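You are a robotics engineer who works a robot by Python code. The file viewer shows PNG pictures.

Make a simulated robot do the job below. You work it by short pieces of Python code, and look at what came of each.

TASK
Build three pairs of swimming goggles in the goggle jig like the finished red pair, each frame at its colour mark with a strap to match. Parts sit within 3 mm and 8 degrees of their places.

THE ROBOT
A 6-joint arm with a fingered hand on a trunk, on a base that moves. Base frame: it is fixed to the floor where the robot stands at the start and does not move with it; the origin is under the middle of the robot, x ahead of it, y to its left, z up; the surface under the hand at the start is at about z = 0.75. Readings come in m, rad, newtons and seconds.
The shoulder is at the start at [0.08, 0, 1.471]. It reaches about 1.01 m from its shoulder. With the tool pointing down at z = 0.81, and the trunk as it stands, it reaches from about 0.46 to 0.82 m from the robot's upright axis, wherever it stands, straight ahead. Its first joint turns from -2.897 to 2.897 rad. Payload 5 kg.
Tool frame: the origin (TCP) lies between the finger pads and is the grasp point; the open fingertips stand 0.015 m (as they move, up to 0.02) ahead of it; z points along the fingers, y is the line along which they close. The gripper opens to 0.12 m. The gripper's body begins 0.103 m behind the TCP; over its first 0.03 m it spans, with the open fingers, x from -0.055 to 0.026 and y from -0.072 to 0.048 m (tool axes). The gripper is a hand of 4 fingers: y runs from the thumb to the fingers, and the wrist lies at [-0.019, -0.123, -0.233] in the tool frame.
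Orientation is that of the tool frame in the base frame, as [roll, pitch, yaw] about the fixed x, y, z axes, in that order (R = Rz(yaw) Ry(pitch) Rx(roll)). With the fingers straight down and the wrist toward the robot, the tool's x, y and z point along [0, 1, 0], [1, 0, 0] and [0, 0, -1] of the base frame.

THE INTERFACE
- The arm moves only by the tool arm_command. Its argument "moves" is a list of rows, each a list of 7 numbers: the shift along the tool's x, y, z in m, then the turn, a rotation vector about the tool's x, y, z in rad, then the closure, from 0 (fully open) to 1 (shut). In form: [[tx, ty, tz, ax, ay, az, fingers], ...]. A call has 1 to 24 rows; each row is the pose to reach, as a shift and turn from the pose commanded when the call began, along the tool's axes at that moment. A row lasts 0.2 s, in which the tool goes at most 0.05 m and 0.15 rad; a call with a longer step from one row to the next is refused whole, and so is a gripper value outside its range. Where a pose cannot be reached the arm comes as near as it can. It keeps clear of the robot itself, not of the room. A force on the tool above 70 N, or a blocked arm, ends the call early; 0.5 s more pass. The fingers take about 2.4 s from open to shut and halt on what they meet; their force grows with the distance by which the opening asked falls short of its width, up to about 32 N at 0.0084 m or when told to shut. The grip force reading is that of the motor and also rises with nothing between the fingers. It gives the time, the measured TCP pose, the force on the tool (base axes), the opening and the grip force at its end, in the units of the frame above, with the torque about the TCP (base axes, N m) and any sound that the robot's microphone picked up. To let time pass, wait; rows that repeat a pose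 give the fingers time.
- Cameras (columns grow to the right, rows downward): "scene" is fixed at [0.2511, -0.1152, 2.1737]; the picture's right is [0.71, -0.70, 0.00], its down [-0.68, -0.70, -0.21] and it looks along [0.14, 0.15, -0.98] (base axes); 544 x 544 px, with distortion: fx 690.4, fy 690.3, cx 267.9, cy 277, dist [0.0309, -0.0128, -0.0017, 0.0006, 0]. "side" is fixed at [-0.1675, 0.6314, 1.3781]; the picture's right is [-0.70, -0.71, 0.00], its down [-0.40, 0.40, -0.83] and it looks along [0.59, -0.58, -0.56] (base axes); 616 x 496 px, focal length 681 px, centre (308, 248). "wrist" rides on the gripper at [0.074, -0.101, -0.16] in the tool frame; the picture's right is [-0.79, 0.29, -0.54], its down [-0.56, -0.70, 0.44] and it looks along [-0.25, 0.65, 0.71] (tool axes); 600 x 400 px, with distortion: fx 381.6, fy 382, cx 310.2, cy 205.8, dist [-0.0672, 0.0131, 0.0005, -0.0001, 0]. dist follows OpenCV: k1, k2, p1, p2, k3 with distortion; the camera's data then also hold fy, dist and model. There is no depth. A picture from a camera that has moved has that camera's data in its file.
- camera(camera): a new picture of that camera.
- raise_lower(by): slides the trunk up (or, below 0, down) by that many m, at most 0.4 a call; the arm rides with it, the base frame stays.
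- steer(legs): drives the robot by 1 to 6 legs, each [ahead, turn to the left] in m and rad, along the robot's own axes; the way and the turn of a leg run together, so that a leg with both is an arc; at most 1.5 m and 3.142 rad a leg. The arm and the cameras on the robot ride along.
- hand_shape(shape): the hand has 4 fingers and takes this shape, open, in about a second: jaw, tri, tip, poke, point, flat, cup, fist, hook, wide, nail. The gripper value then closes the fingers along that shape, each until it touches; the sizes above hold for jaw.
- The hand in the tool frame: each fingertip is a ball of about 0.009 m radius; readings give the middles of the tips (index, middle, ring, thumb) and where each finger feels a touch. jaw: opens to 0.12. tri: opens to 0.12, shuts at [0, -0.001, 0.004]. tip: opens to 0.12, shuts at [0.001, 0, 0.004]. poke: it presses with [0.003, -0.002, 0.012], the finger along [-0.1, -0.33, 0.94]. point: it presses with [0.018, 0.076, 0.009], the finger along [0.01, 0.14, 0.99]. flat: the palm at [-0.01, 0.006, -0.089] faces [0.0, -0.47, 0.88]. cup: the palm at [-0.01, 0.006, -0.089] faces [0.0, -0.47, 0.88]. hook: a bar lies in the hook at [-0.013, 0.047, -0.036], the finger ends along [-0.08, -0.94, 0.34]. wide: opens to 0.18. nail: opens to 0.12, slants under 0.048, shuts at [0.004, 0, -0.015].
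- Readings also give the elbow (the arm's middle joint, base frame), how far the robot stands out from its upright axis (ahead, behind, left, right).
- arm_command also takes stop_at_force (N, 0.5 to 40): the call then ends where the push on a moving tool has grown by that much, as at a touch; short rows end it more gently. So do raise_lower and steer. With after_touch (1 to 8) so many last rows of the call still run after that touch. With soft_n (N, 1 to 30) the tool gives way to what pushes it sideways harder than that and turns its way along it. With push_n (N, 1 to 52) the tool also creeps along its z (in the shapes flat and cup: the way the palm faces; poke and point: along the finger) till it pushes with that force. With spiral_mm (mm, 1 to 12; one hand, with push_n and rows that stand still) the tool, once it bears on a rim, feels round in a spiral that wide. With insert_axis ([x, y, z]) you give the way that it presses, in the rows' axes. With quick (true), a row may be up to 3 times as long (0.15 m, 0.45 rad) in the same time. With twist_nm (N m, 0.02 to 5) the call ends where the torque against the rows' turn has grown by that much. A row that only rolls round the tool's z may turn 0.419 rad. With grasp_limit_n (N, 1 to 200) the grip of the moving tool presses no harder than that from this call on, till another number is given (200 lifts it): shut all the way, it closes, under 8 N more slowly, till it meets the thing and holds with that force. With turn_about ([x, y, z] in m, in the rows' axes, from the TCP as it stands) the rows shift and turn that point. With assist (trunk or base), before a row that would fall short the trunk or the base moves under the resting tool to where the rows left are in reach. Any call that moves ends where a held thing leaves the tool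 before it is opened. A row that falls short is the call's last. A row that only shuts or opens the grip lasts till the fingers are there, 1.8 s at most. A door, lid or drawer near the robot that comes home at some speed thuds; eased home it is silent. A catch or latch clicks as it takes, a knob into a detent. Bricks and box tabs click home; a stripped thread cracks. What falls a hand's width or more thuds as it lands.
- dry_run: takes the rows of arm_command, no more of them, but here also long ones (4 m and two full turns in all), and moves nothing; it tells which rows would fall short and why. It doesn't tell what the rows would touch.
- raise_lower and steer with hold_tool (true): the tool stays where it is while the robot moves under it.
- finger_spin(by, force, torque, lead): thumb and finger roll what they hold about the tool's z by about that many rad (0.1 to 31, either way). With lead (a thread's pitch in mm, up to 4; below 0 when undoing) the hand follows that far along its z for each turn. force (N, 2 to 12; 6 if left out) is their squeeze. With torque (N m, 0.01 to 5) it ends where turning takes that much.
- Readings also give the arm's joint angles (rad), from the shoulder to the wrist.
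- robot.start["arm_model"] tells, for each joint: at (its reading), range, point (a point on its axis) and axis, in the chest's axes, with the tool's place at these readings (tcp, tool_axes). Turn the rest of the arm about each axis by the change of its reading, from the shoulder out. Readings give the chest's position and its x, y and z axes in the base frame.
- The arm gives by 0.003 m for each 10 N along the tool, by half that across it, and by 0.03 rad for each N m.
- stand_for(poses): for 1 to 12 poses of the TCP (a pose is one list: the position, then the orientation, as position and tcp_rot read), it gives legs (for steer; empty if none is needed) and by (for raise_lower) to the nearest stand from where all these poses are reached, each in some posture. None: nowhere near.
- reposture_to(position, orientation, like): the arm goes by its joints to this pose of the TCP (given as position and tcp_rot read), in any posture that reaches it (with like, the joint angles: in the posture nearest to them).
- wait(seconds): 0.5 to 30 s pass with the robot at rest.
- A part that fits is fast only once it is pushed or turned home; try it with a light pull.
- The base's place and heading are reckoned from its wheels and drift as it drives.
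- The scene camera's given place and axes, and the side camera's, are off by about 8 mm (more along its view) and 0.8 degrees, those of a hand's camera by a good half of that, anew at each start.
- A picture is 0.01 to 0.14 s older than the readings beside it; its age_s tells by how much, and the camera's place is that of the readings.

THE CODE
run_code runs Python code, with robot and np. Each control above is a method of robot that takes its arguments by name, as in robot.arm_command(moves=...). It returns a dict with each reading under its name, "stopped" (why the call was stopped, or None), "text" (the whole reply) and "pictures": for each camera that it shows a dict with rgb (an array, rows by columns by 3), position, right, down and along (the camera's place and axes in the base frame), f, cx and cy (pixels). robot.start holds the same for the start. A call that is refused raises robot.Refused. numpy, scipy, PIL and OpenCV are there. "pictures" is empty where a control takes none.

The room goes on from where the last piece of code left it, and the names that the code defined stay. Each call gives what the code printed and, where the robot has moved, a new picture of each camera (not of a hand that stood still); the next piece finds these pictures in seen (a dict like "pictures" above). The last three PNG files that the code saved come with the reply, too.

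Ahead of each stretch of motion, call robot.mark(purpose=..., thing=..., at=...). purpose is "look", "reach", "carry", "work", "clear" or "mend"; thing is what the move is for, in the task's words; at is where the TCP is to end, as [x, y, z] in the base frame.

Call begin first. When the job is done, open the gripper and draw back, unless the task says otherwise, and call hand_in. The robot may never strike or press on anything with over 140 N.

Request:
begin()

```text
The code runs in /workdir/runs/start0.
t: 0.0
position: [0.5425, 0.4655, 1.0397]
tcp_rot: [-3.14, -0.001, 1.571]
contact_force: [0.0, -0.1, 0.7]
torque: [-0.03, -0.01, -0.02]
gripper_width: 0.1196
finger_force: 0.0
shape: jaw
fingertips: [[0.0084, 0.068, 0.0034], [-0.0135, 0.0698, 0.0048], [-0.0362, 0.0691, 0.0001], [0.0007, -0.069, 0.0018]]
joint angles: [-0.92, 0.543, 0.0, 1.529, -0.499, -1.635, 0.773]
elbow: [0.2268, 0.1959, 1.1408]
trunk travel left (down, up): [-0.75, 0.09]
robot x, y, heading: [-0.0002, 0.002, -0.002]
stands out: [0.635, 0.296, 0.556, 0.338]
chest position: [0.0005, 0.0005, 1.4706]
chest axes: [[1.0, 0.0, -0.0001], [0.0, 1.0, -0.0002], [0.0001, 0.0002, 1.0]]
at 0 s; pictures: scene, wrist, side
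```

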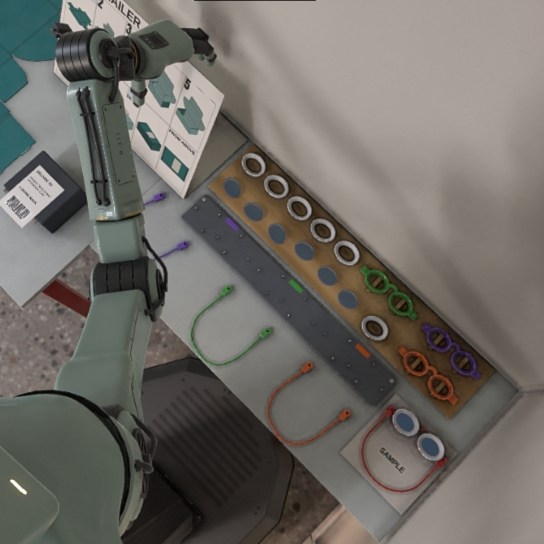

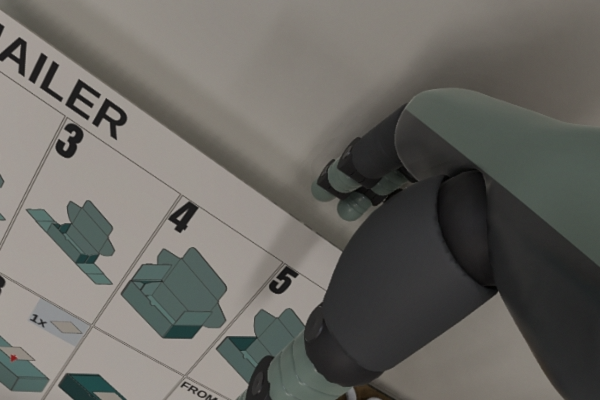

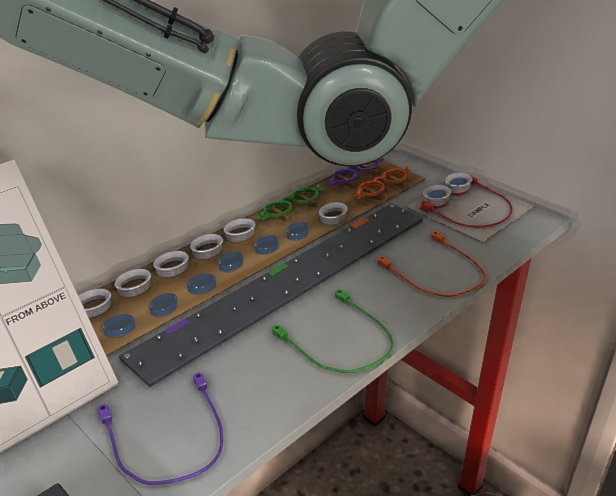

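```python
from PIL import Image
import cv2, os
print(robot.start.keys())
P=robot.start['pictures']
for k,v in P.items():
    print(k,{a:(b if a!='rgb' else b.shape) for a,b in v.items()})
print(robot.start['arm_model'])
def crop(img,x0,y0,x1,y1,s,name):
    c=img[y0:y1,x0:x1]
    c=cv2.resize(c,None,fx=s,fy=s,interpolation=cv2.INTER_CUBIC)
    Image.fromarray(c).save(name)
crop(P['scene']['rgb'],330,300,500,520,5,'a.png')
crop(P['side']['rgb'],300,140,540,310,5,'b.png')
crop(P['side']['rgb'],60,200,330,440,4,'c.png')
```

```text
dict_keys(['stopped', 'text', 't', 'position', 'tcp_rot', 'contact_force', 'torque', 'gripper_width', 'finger_force', 'shape', 'fingertips', 'joint angles', 'elbow', 'trunk travel left (down, up)', 'robot x, y, heading', 'stands out', 'chest position', 'chest axes', 'pictures', 'arm_model'])
scene {'position': array([ 0.2511, -0.1152,  2.1737]), 'right': array([ 0.7145, -0.6996,  0.    ]), 'down': array([-0.6846, -0.6991, -0.2061]), 'along': array([ 0.1442,  0.1473, -0.9785]), 'f': 690.4, 'cx': 267.9, 'cy': 277.0, 'fy': 690.3, 'dist': array([ 0.0309, -0.0128, -0.0017,  0.0006,  0.    ]), 'model': 'radial', 'age_s': 0.097, 'rgb': (544, 544, 3)}
wrist {'position': array([0.4417, 0.5387, 1.1984]), 'right': array([ 0.2889, -0.7883,  0.5433]), 'down': array([-0.6997, -0.5612, -0.4423]), 'along': array([ 0.6535, -0.2523, -0.7136]), 'f': 381.6, 'cx': 310.2, 'cy': 205.8, 'fy': 382.0, 'dist': array([-0.0672,  0.0131,  0.0005, -0.0001,  0.    ]), 'model': 'radial', 'age_s': 0.107, 'rgb': (400, 600, 3)}
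side {'position': array([-0.1675,  0.6314,  1.3781]), 'right': array([-0.7041, -0.7101,  0.    ]), 'down': array([-0.4008,  0.3974, -0.8255]), 'along': array([ 0.5862, -0.5812, -0.5645]), 'f': 681.4, 'cx': 308.0, 'cy': 248.0, 'age_s': 0.089, 'rgb': (496, 616, 3)}
{'at': [-0.91926, 0.5435, 0.0, 1.52926, -0.49969, -1.6352, 0.77336], 'range': [[-2.86234, 2.86234], [-1.15192, 2.16421], [0.0, 0.0], [0.03491, 2.56563], [-2.86234, 2.86234], [-2.00713, 2.00713], [-3.00197, 3.00197]], 'point': [[0.0799, -0.0002, 0.1051], [0.0799, -0.0002, 0.0001], [0.1182, 0.05, -0.1045], [0.2277, 0.1936, -0.3283], [0.2968, 0.2842, -0.3099], [0.4196, 0.4453, -0.1987], [0.4617, 0.4453, -0.2546]], 'axis': [[0.0001, 0.0002, -1.0], [0.7952, -0.6064, 0.0], [0.0, 0.0, 0.0], [0.7952, -0.6064, 0.0], [0.5315, 0.697, 0.4813], [0.5581, -0.7156, 0.42], [0.6017, 0.0004, -0.7988]], 'slides': [False, False, False, False, False, False, False], 'tcp': [0.5425, 0.4648, -0.4317], 'tool_axes': [[-0.0002, 1.0, 0.0004], [1.0, 0.0002, -0.0002], [-0.0002, 0.0004, -1.0]]}
at 0 s; pictures: a.png, b.png, c.png
```

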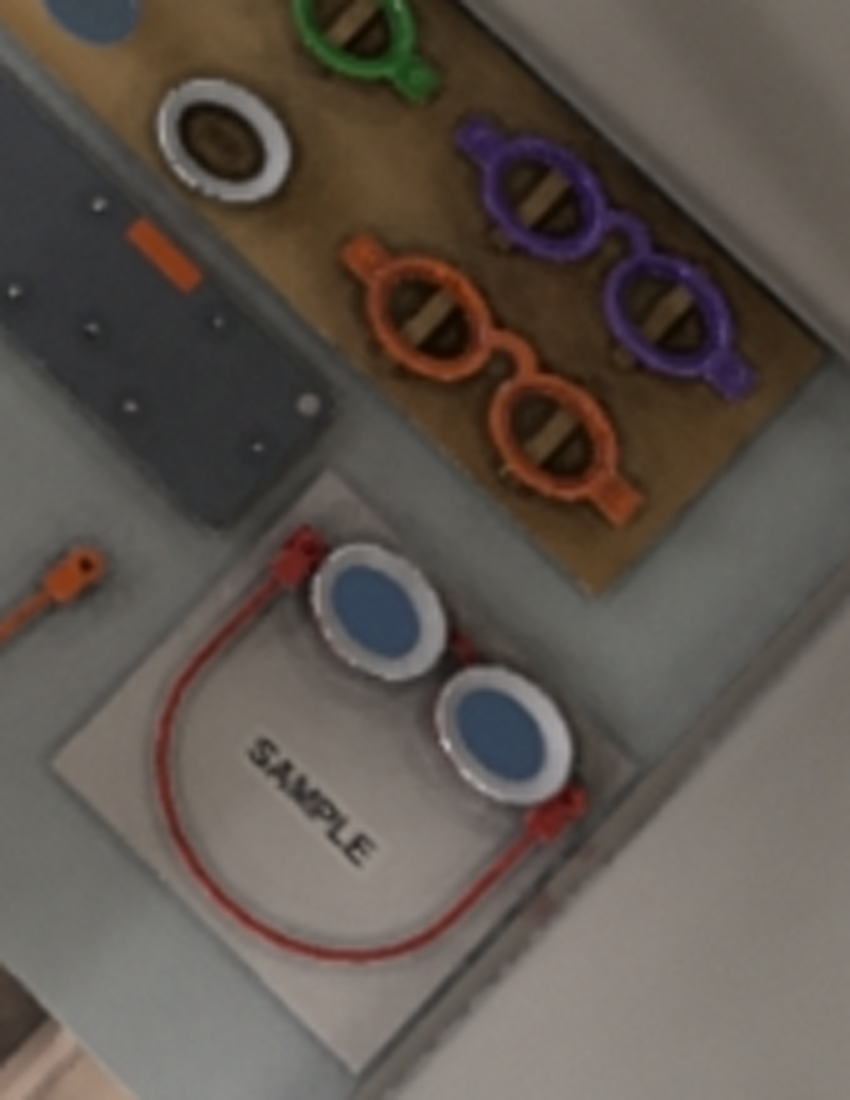

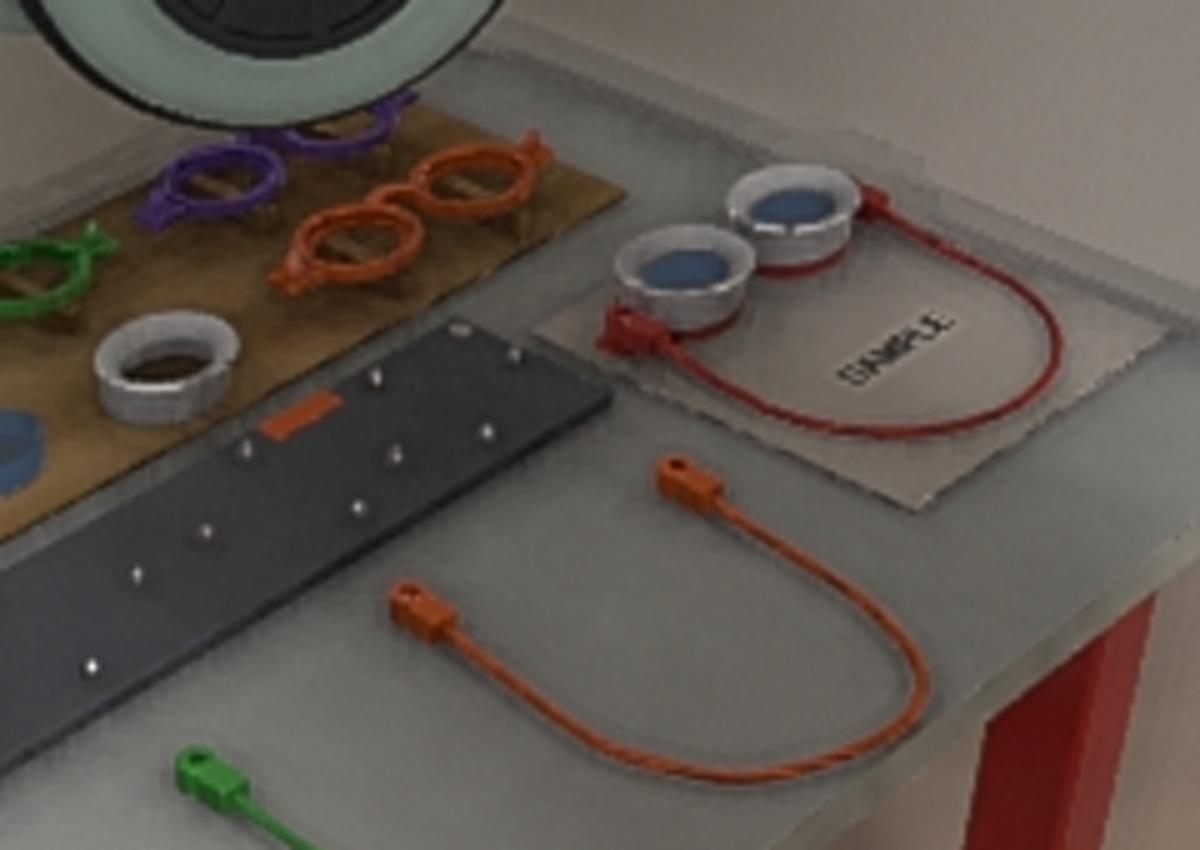

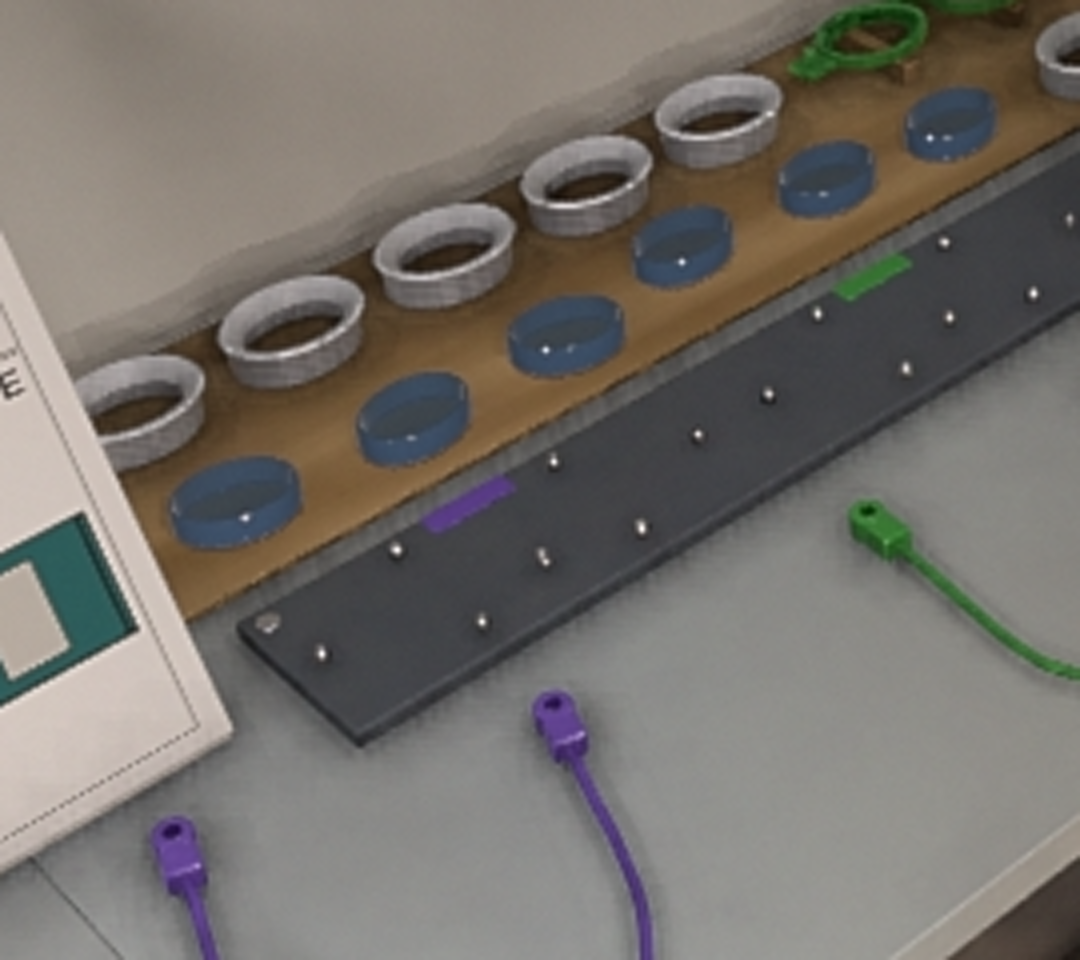

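```python
from scipy.spatial.transform import Rotation as Rot
from scipy.optimize import least_squares
def K(c): return np.array([[c['f'],0,c['cx']],[0,c.get('fy',c['f']),c['cy']],[0,0,1.]])
def D(c): return np.array(c.get('dist',np.zeros(5)),float)
def Rc(c):
    M=np.array([c['right'],c['down'],c['along']],float)
    u,s,vt=np.linalg.svd(M); return u@vt
def proj(c,X):
    X=np.asarray(X,float); sh=X.shape[:-1]
    Y=(X.reshape(-1,3)-c['position'])@Rc(c).T
    x=Y[:,0]/Y[:,2]; y=Y[:,1]/Y[:,2]
    k1,k2,p1,p2,k3=D(c); r2=x*x+y*y
    g=1+k1*r2+k2*r2**2+k3*r2**3
    xd=x*g+2*p1*x*y+p2*(r2+2*x*x); yd=y*g+p1*(r2+2*y*y)+2*p2*x*y
    k=K(c)
    uv=np.stack([k[0,0]*xd+k[0,2],k[1,1]*yd+k[1,2]],-1)
    uv[Y[:,2]<=0]=-1e4
    return uv.reshape(sh+(2,))
def ray(c,uv):
    uv=np.asarray(uv,float).reshape(-1,1,2)
    n=cv2.undistortPoints(uv,K(c),D(c)).reshape(-1,2)
    d=np.c_[n,np.ones(len(n))]@Rc(c)
    return d/np.linalg.norm(d,axis=1,keepdims=True)
def onz(c,uv,z):
    d=ray(c,uv); t=(z-c['position'][2])/d[:,2]
    return c['position']+d*t[:,None]
def rect(c,x0,x1,y0,y1,z,res=0.001,grid=None,img=None):
    # up = +x, right = -y
    xs=np.arange(x1,x0,-res); ys=np.arange(y1,y0,-res)
    Xg,Yg=np.meshgrid(xs,ys,indexing='ij')
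    uv=proj(c,np.stack([Xg,Yg,np.full_like(Xg,z)],-1)).astype(np.float32)
    o=cv2.remap(c['rgb'] if img is None else img,uv[...,0],uv[...,1],cv2.INTER_CUBIC)
    if grid:
        o=o.copy()
        for x in np.arange(np.ceil(x0/grid)*grid,x1,grid):
            r=int(round((x1-x)/res)); cv2.line(o,(0,r),(12,r),(255,255,0),1); cv2.putText(o,'%.3f'%x,(14,r+4),0,0.4,(255,255,0),1)
        for y in np.arange(np.ceil(y0/grid)*grid,y1,grid):
            r=int(round((y1-y)/res)); cv2.line(o,(r,0),(r,12),(255,255,0),1); cv2.putText(o,'%.3f'%y,(r-18,24),0,0.4,(255,255,0),1)
    return o
def save(a,n): Image.fromarray(a).save(n)
def gam(a,g=0.75): return (255*(a/255.)**g).astype(np.uint8)
S0=P['scene']; D0=P['side']
save(gam(rect(S0,0.25,0.8,-0.6,0.55,0.75,0.0008,0.05)),'a.png')
save(gam(rect(D0,0.25,0.8,-0.6,0.55,0.75,0.0008,0.05)),'b.png')
r=robot.camera(camera='scene'); print(r['text']); print(np.abs(r['pictures']['scene']['rgb'].astype(int)-S0['rgb']).mean())
```

```text
taken
0.8195353049307958
at 0 s; pictures: a.png, b.png
```

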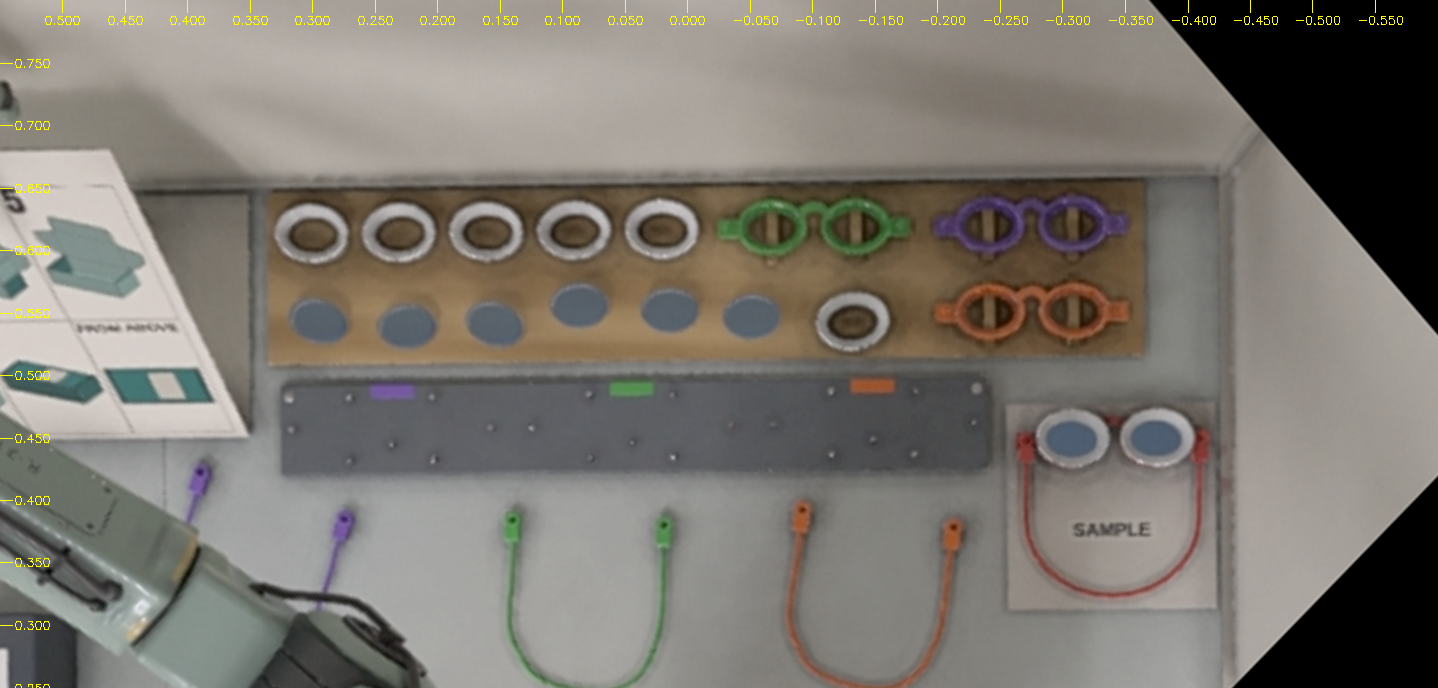

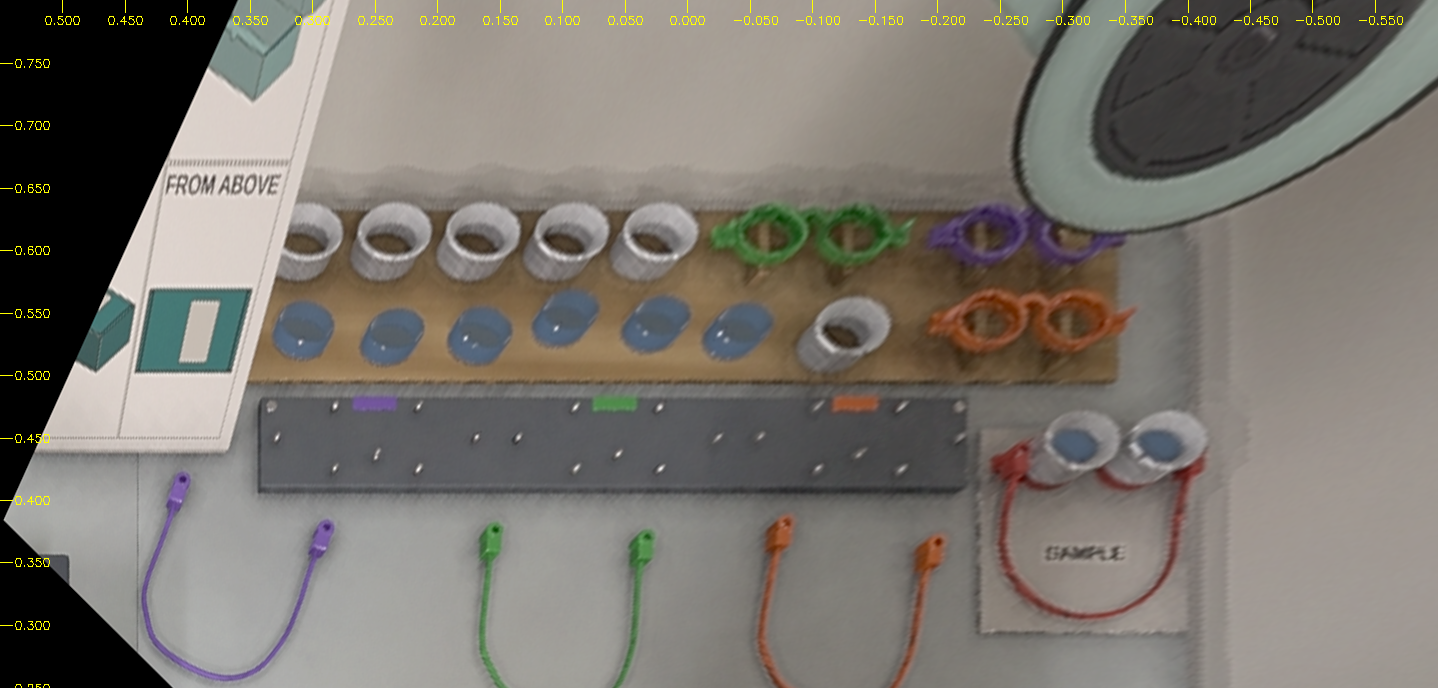

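```python
def avg(cam,n=12):
    ims=[robot.camera(camera=cam)['pictures'][cam] for i in range(n)]
    c=dict(ims[-1]); c['rgbf']=np.mean([i['rgb'].astype(np.float32) for i in ims],0); c['rgb']=np.clip(c['rgbf']+.5,0,255).astype(np.uint8)
    return c
S0=avg('scene',16); D0=avg('side',16)
def crop(c,x0,y0,x1,y1,s,name=None,g=0.7,tick=10):
    img=c['rgbf'] if 'rgbf' in c else c['rgb'].astype(np.float32)
    o=cv2.resize(img[y0:y1,x0:x1],None,fx=s,fy=s,interpolation=cv2.INTER_LANCZOS4)
    o=(255*(np.clip(o,0,255)/255.)**g).astype(np.uint8).copy()
    if tick:
        for x in range(-(-x0//tick)*tick,x1,tick):
            p=int((x-x0+.5)*s); cv2.line(o,(p,0),(p,8),(255,255,0),1); cv2.putText(o,str(x),(p-12,20),0,0.38,(255,255,0),1)
        for y in range(-(-y0//tick)*tick,y1,tick):
            p=int((y-y0+.5)*s); cv2.line(o,(0,p),(8,p),(255,255,0),1); cv2.putText(o,str(y),(10,p+4),0,0.38,(255,255,0),1)
    if name: save(o,name)
    return o
crop(D0,405,160,525,245,10,'a.png')
crop(D0,245,150,425,240,8,'b.png')
crop(S0,350,255,490,410,8,'c.png')
```

```text
at 0 s; pictures: a.png, b.png, c.png
```

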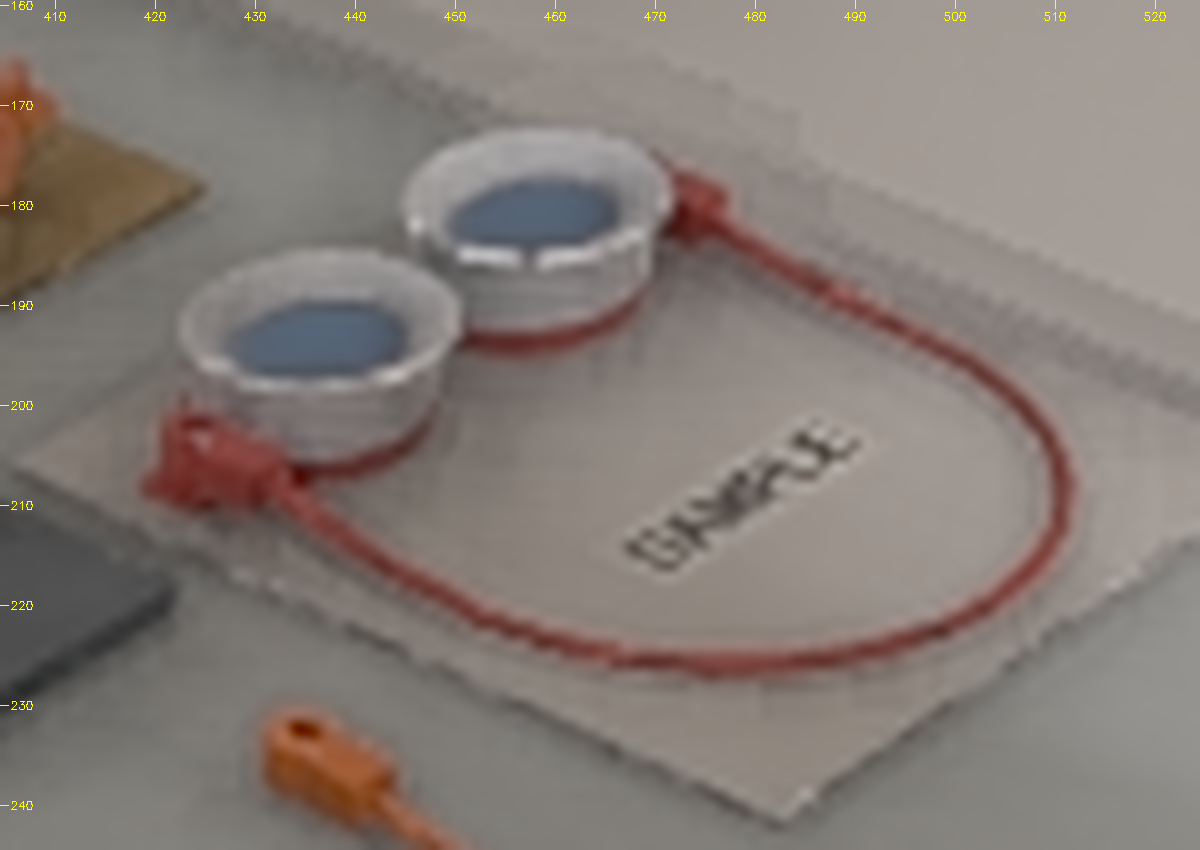

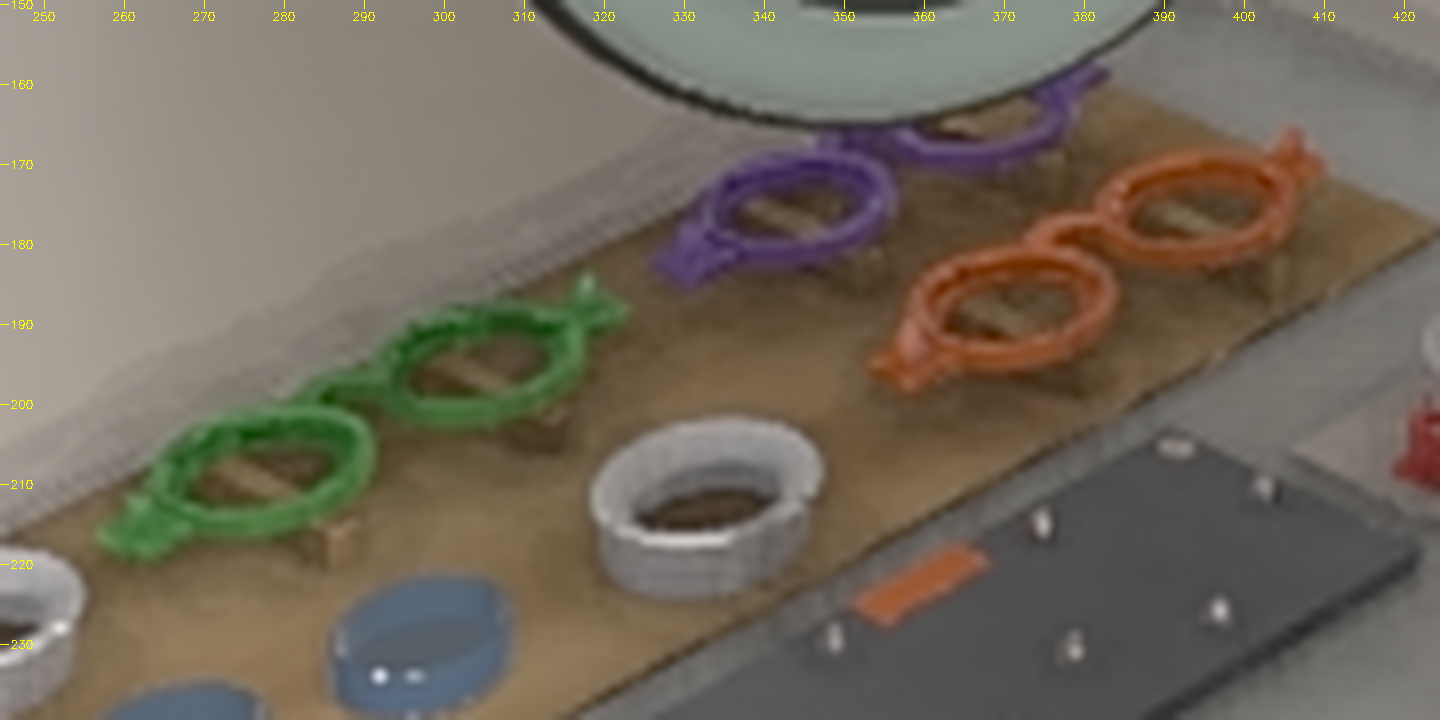

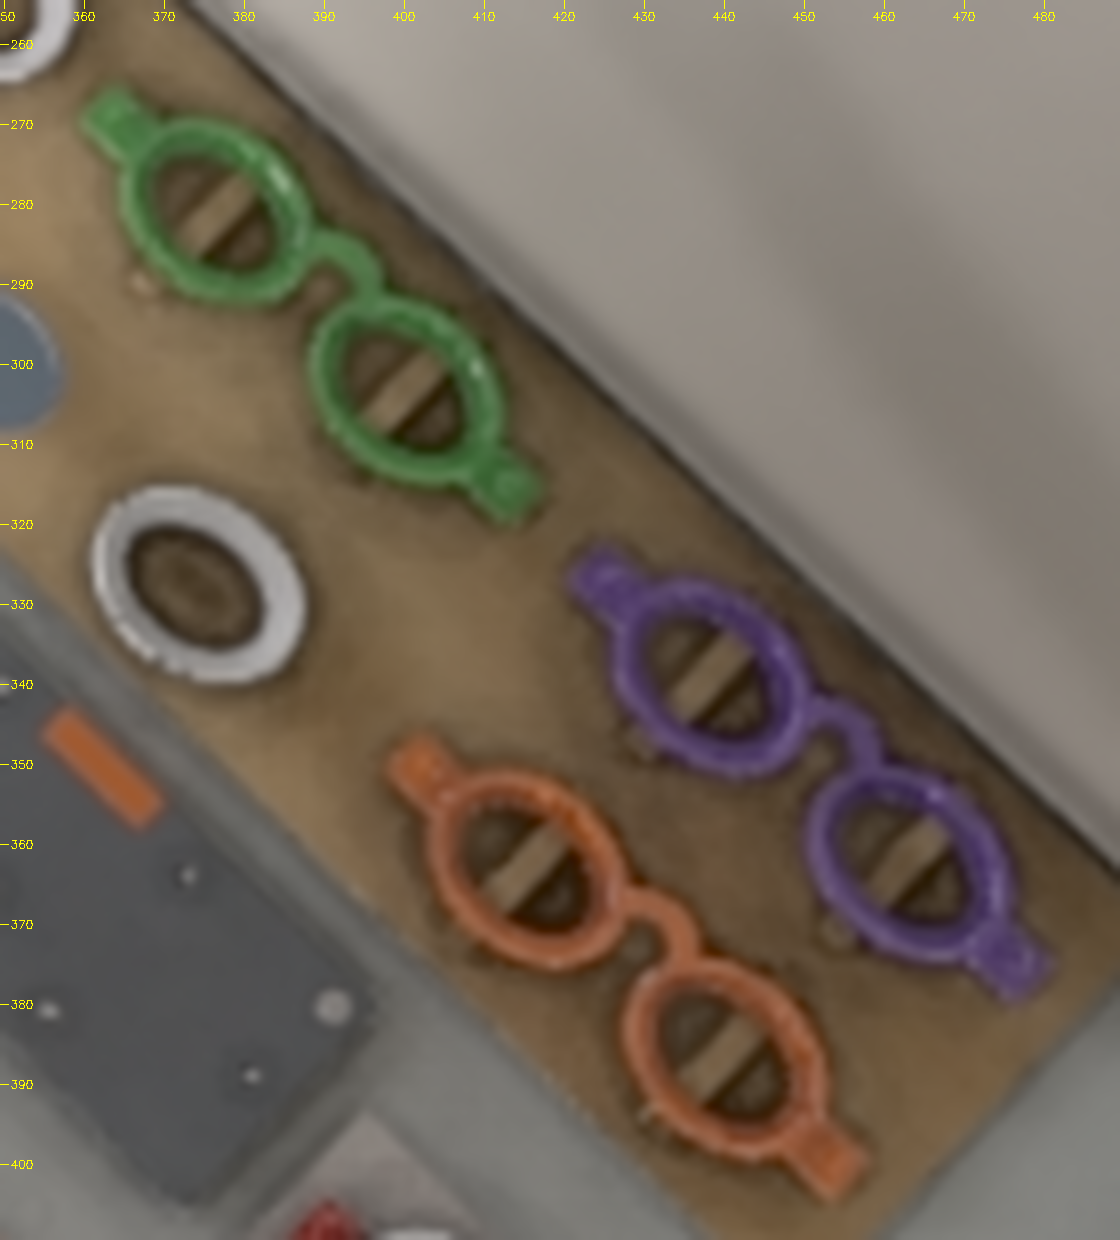

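```python
crop(S0,170,130,330,330,6,'a.png')
crop(S0,260,260,470,520,5,'b.png')
crop(D0,85,250,365,440,5,'c.png')
```

```text
at 0 s; pictures: a.png, b.png, c.png
```

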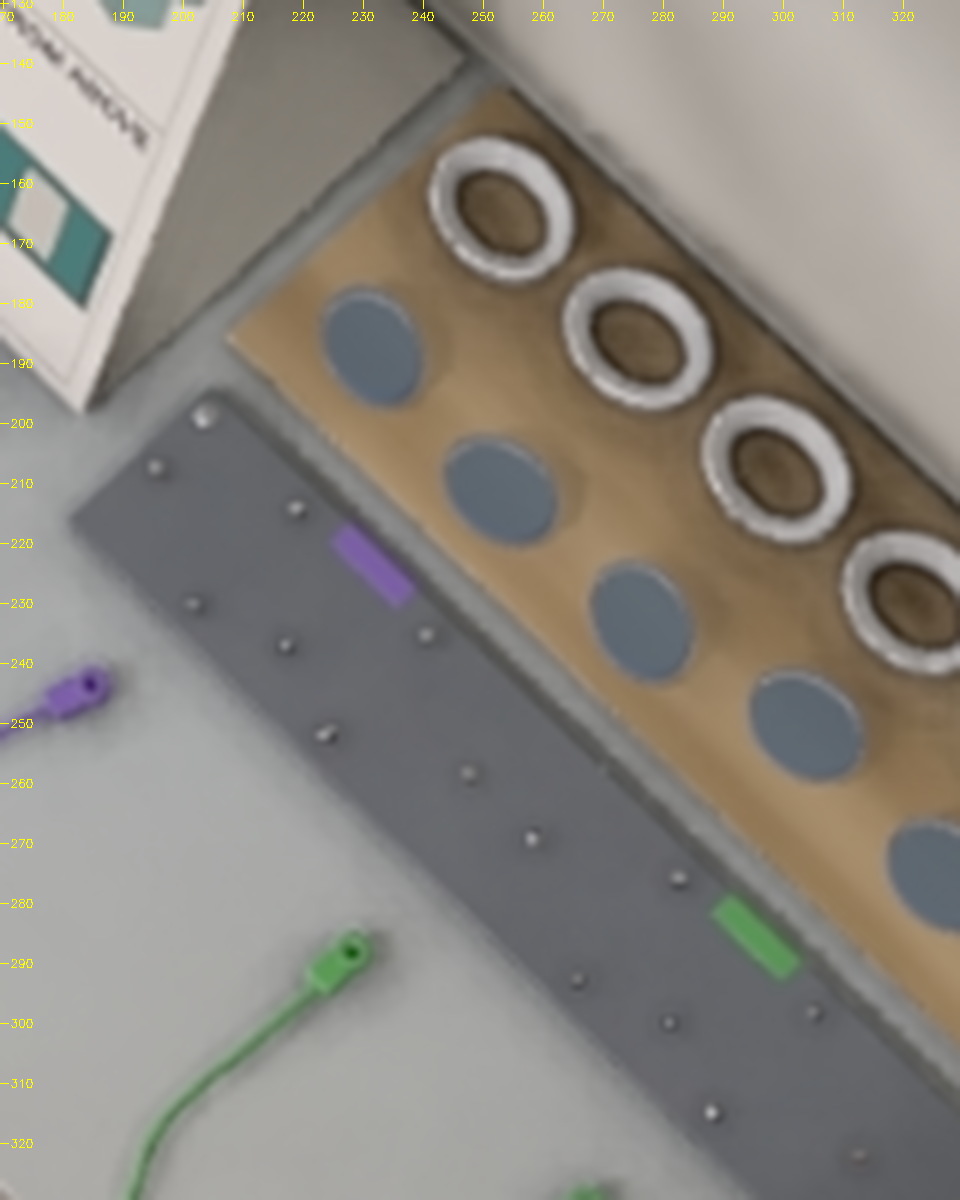

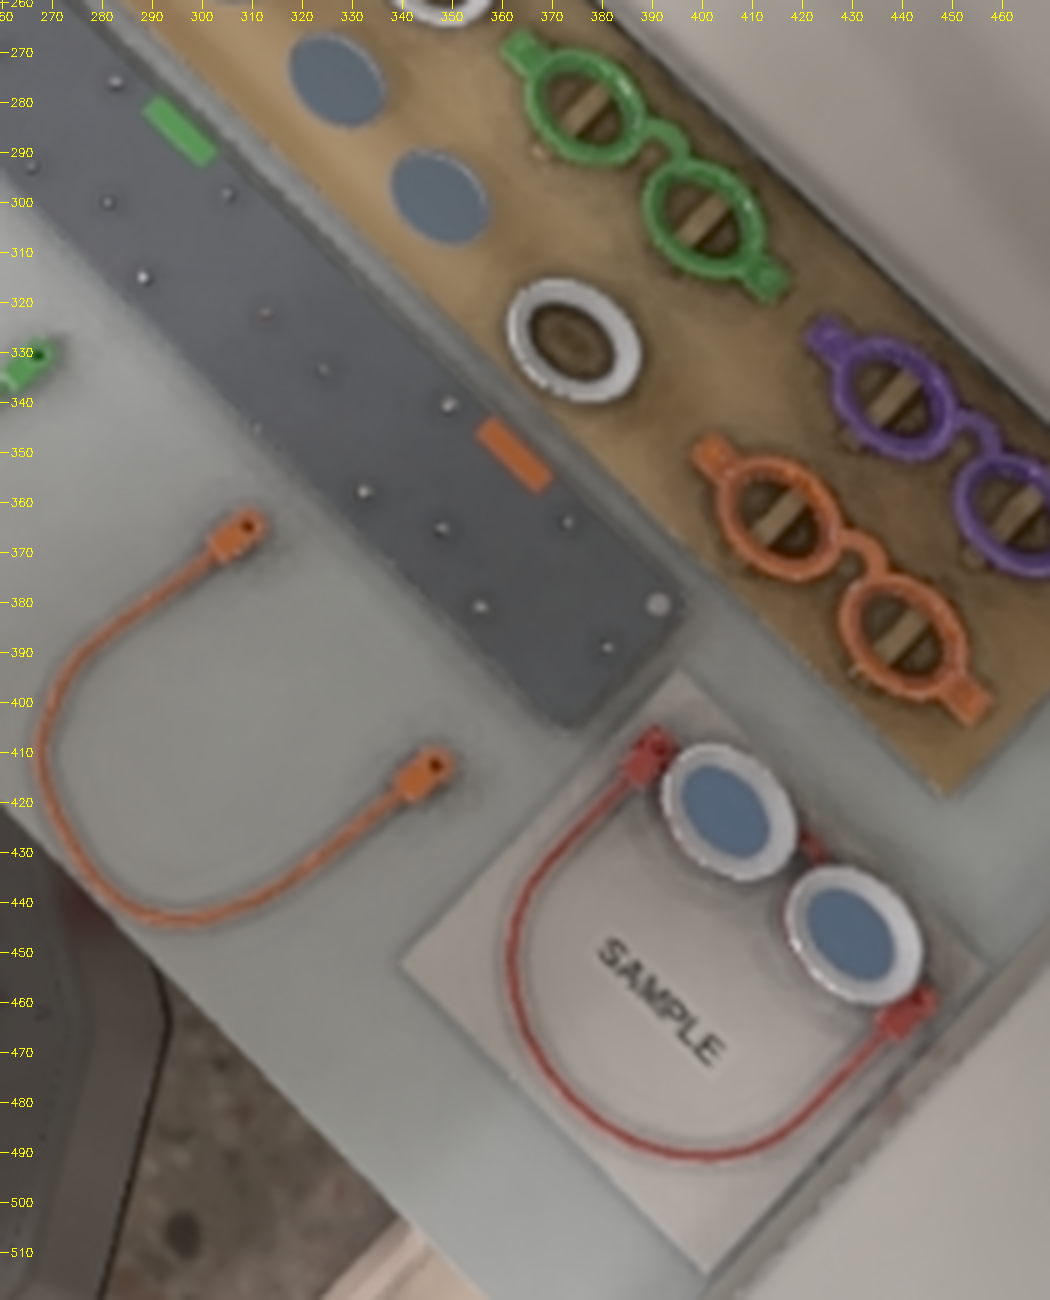

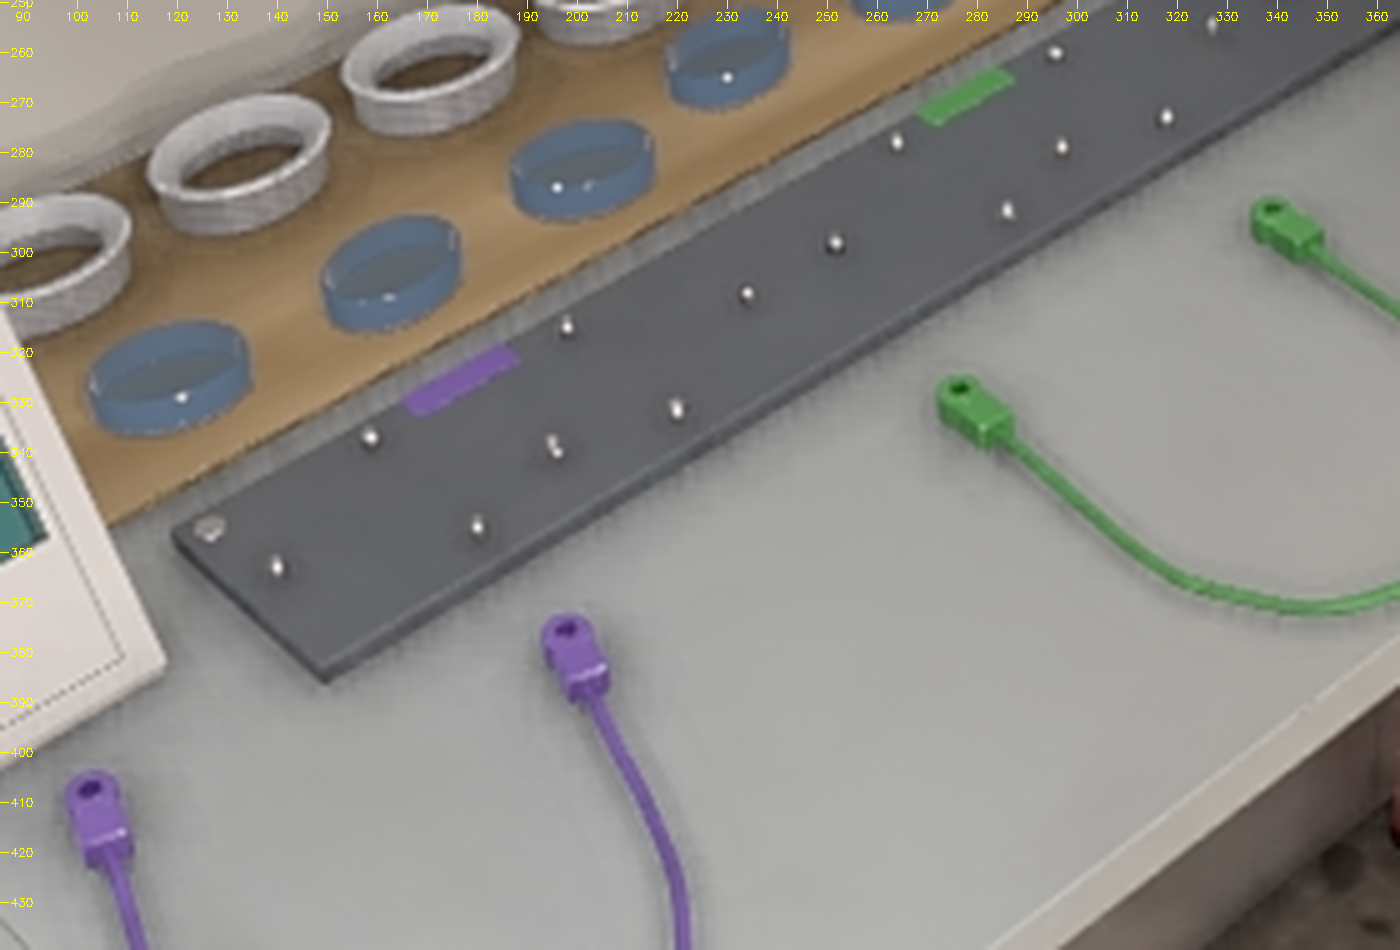

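```python
crop(S0,0,0,544,544,2,'a.png',tick=50)
crop(D0,0,0,616,496,2,'b.png',tick=50)
crop(D0,260,195,500,380,6,'c.png')
```

```text
at 0 s; pictures: a.png, b.png, c.png
```

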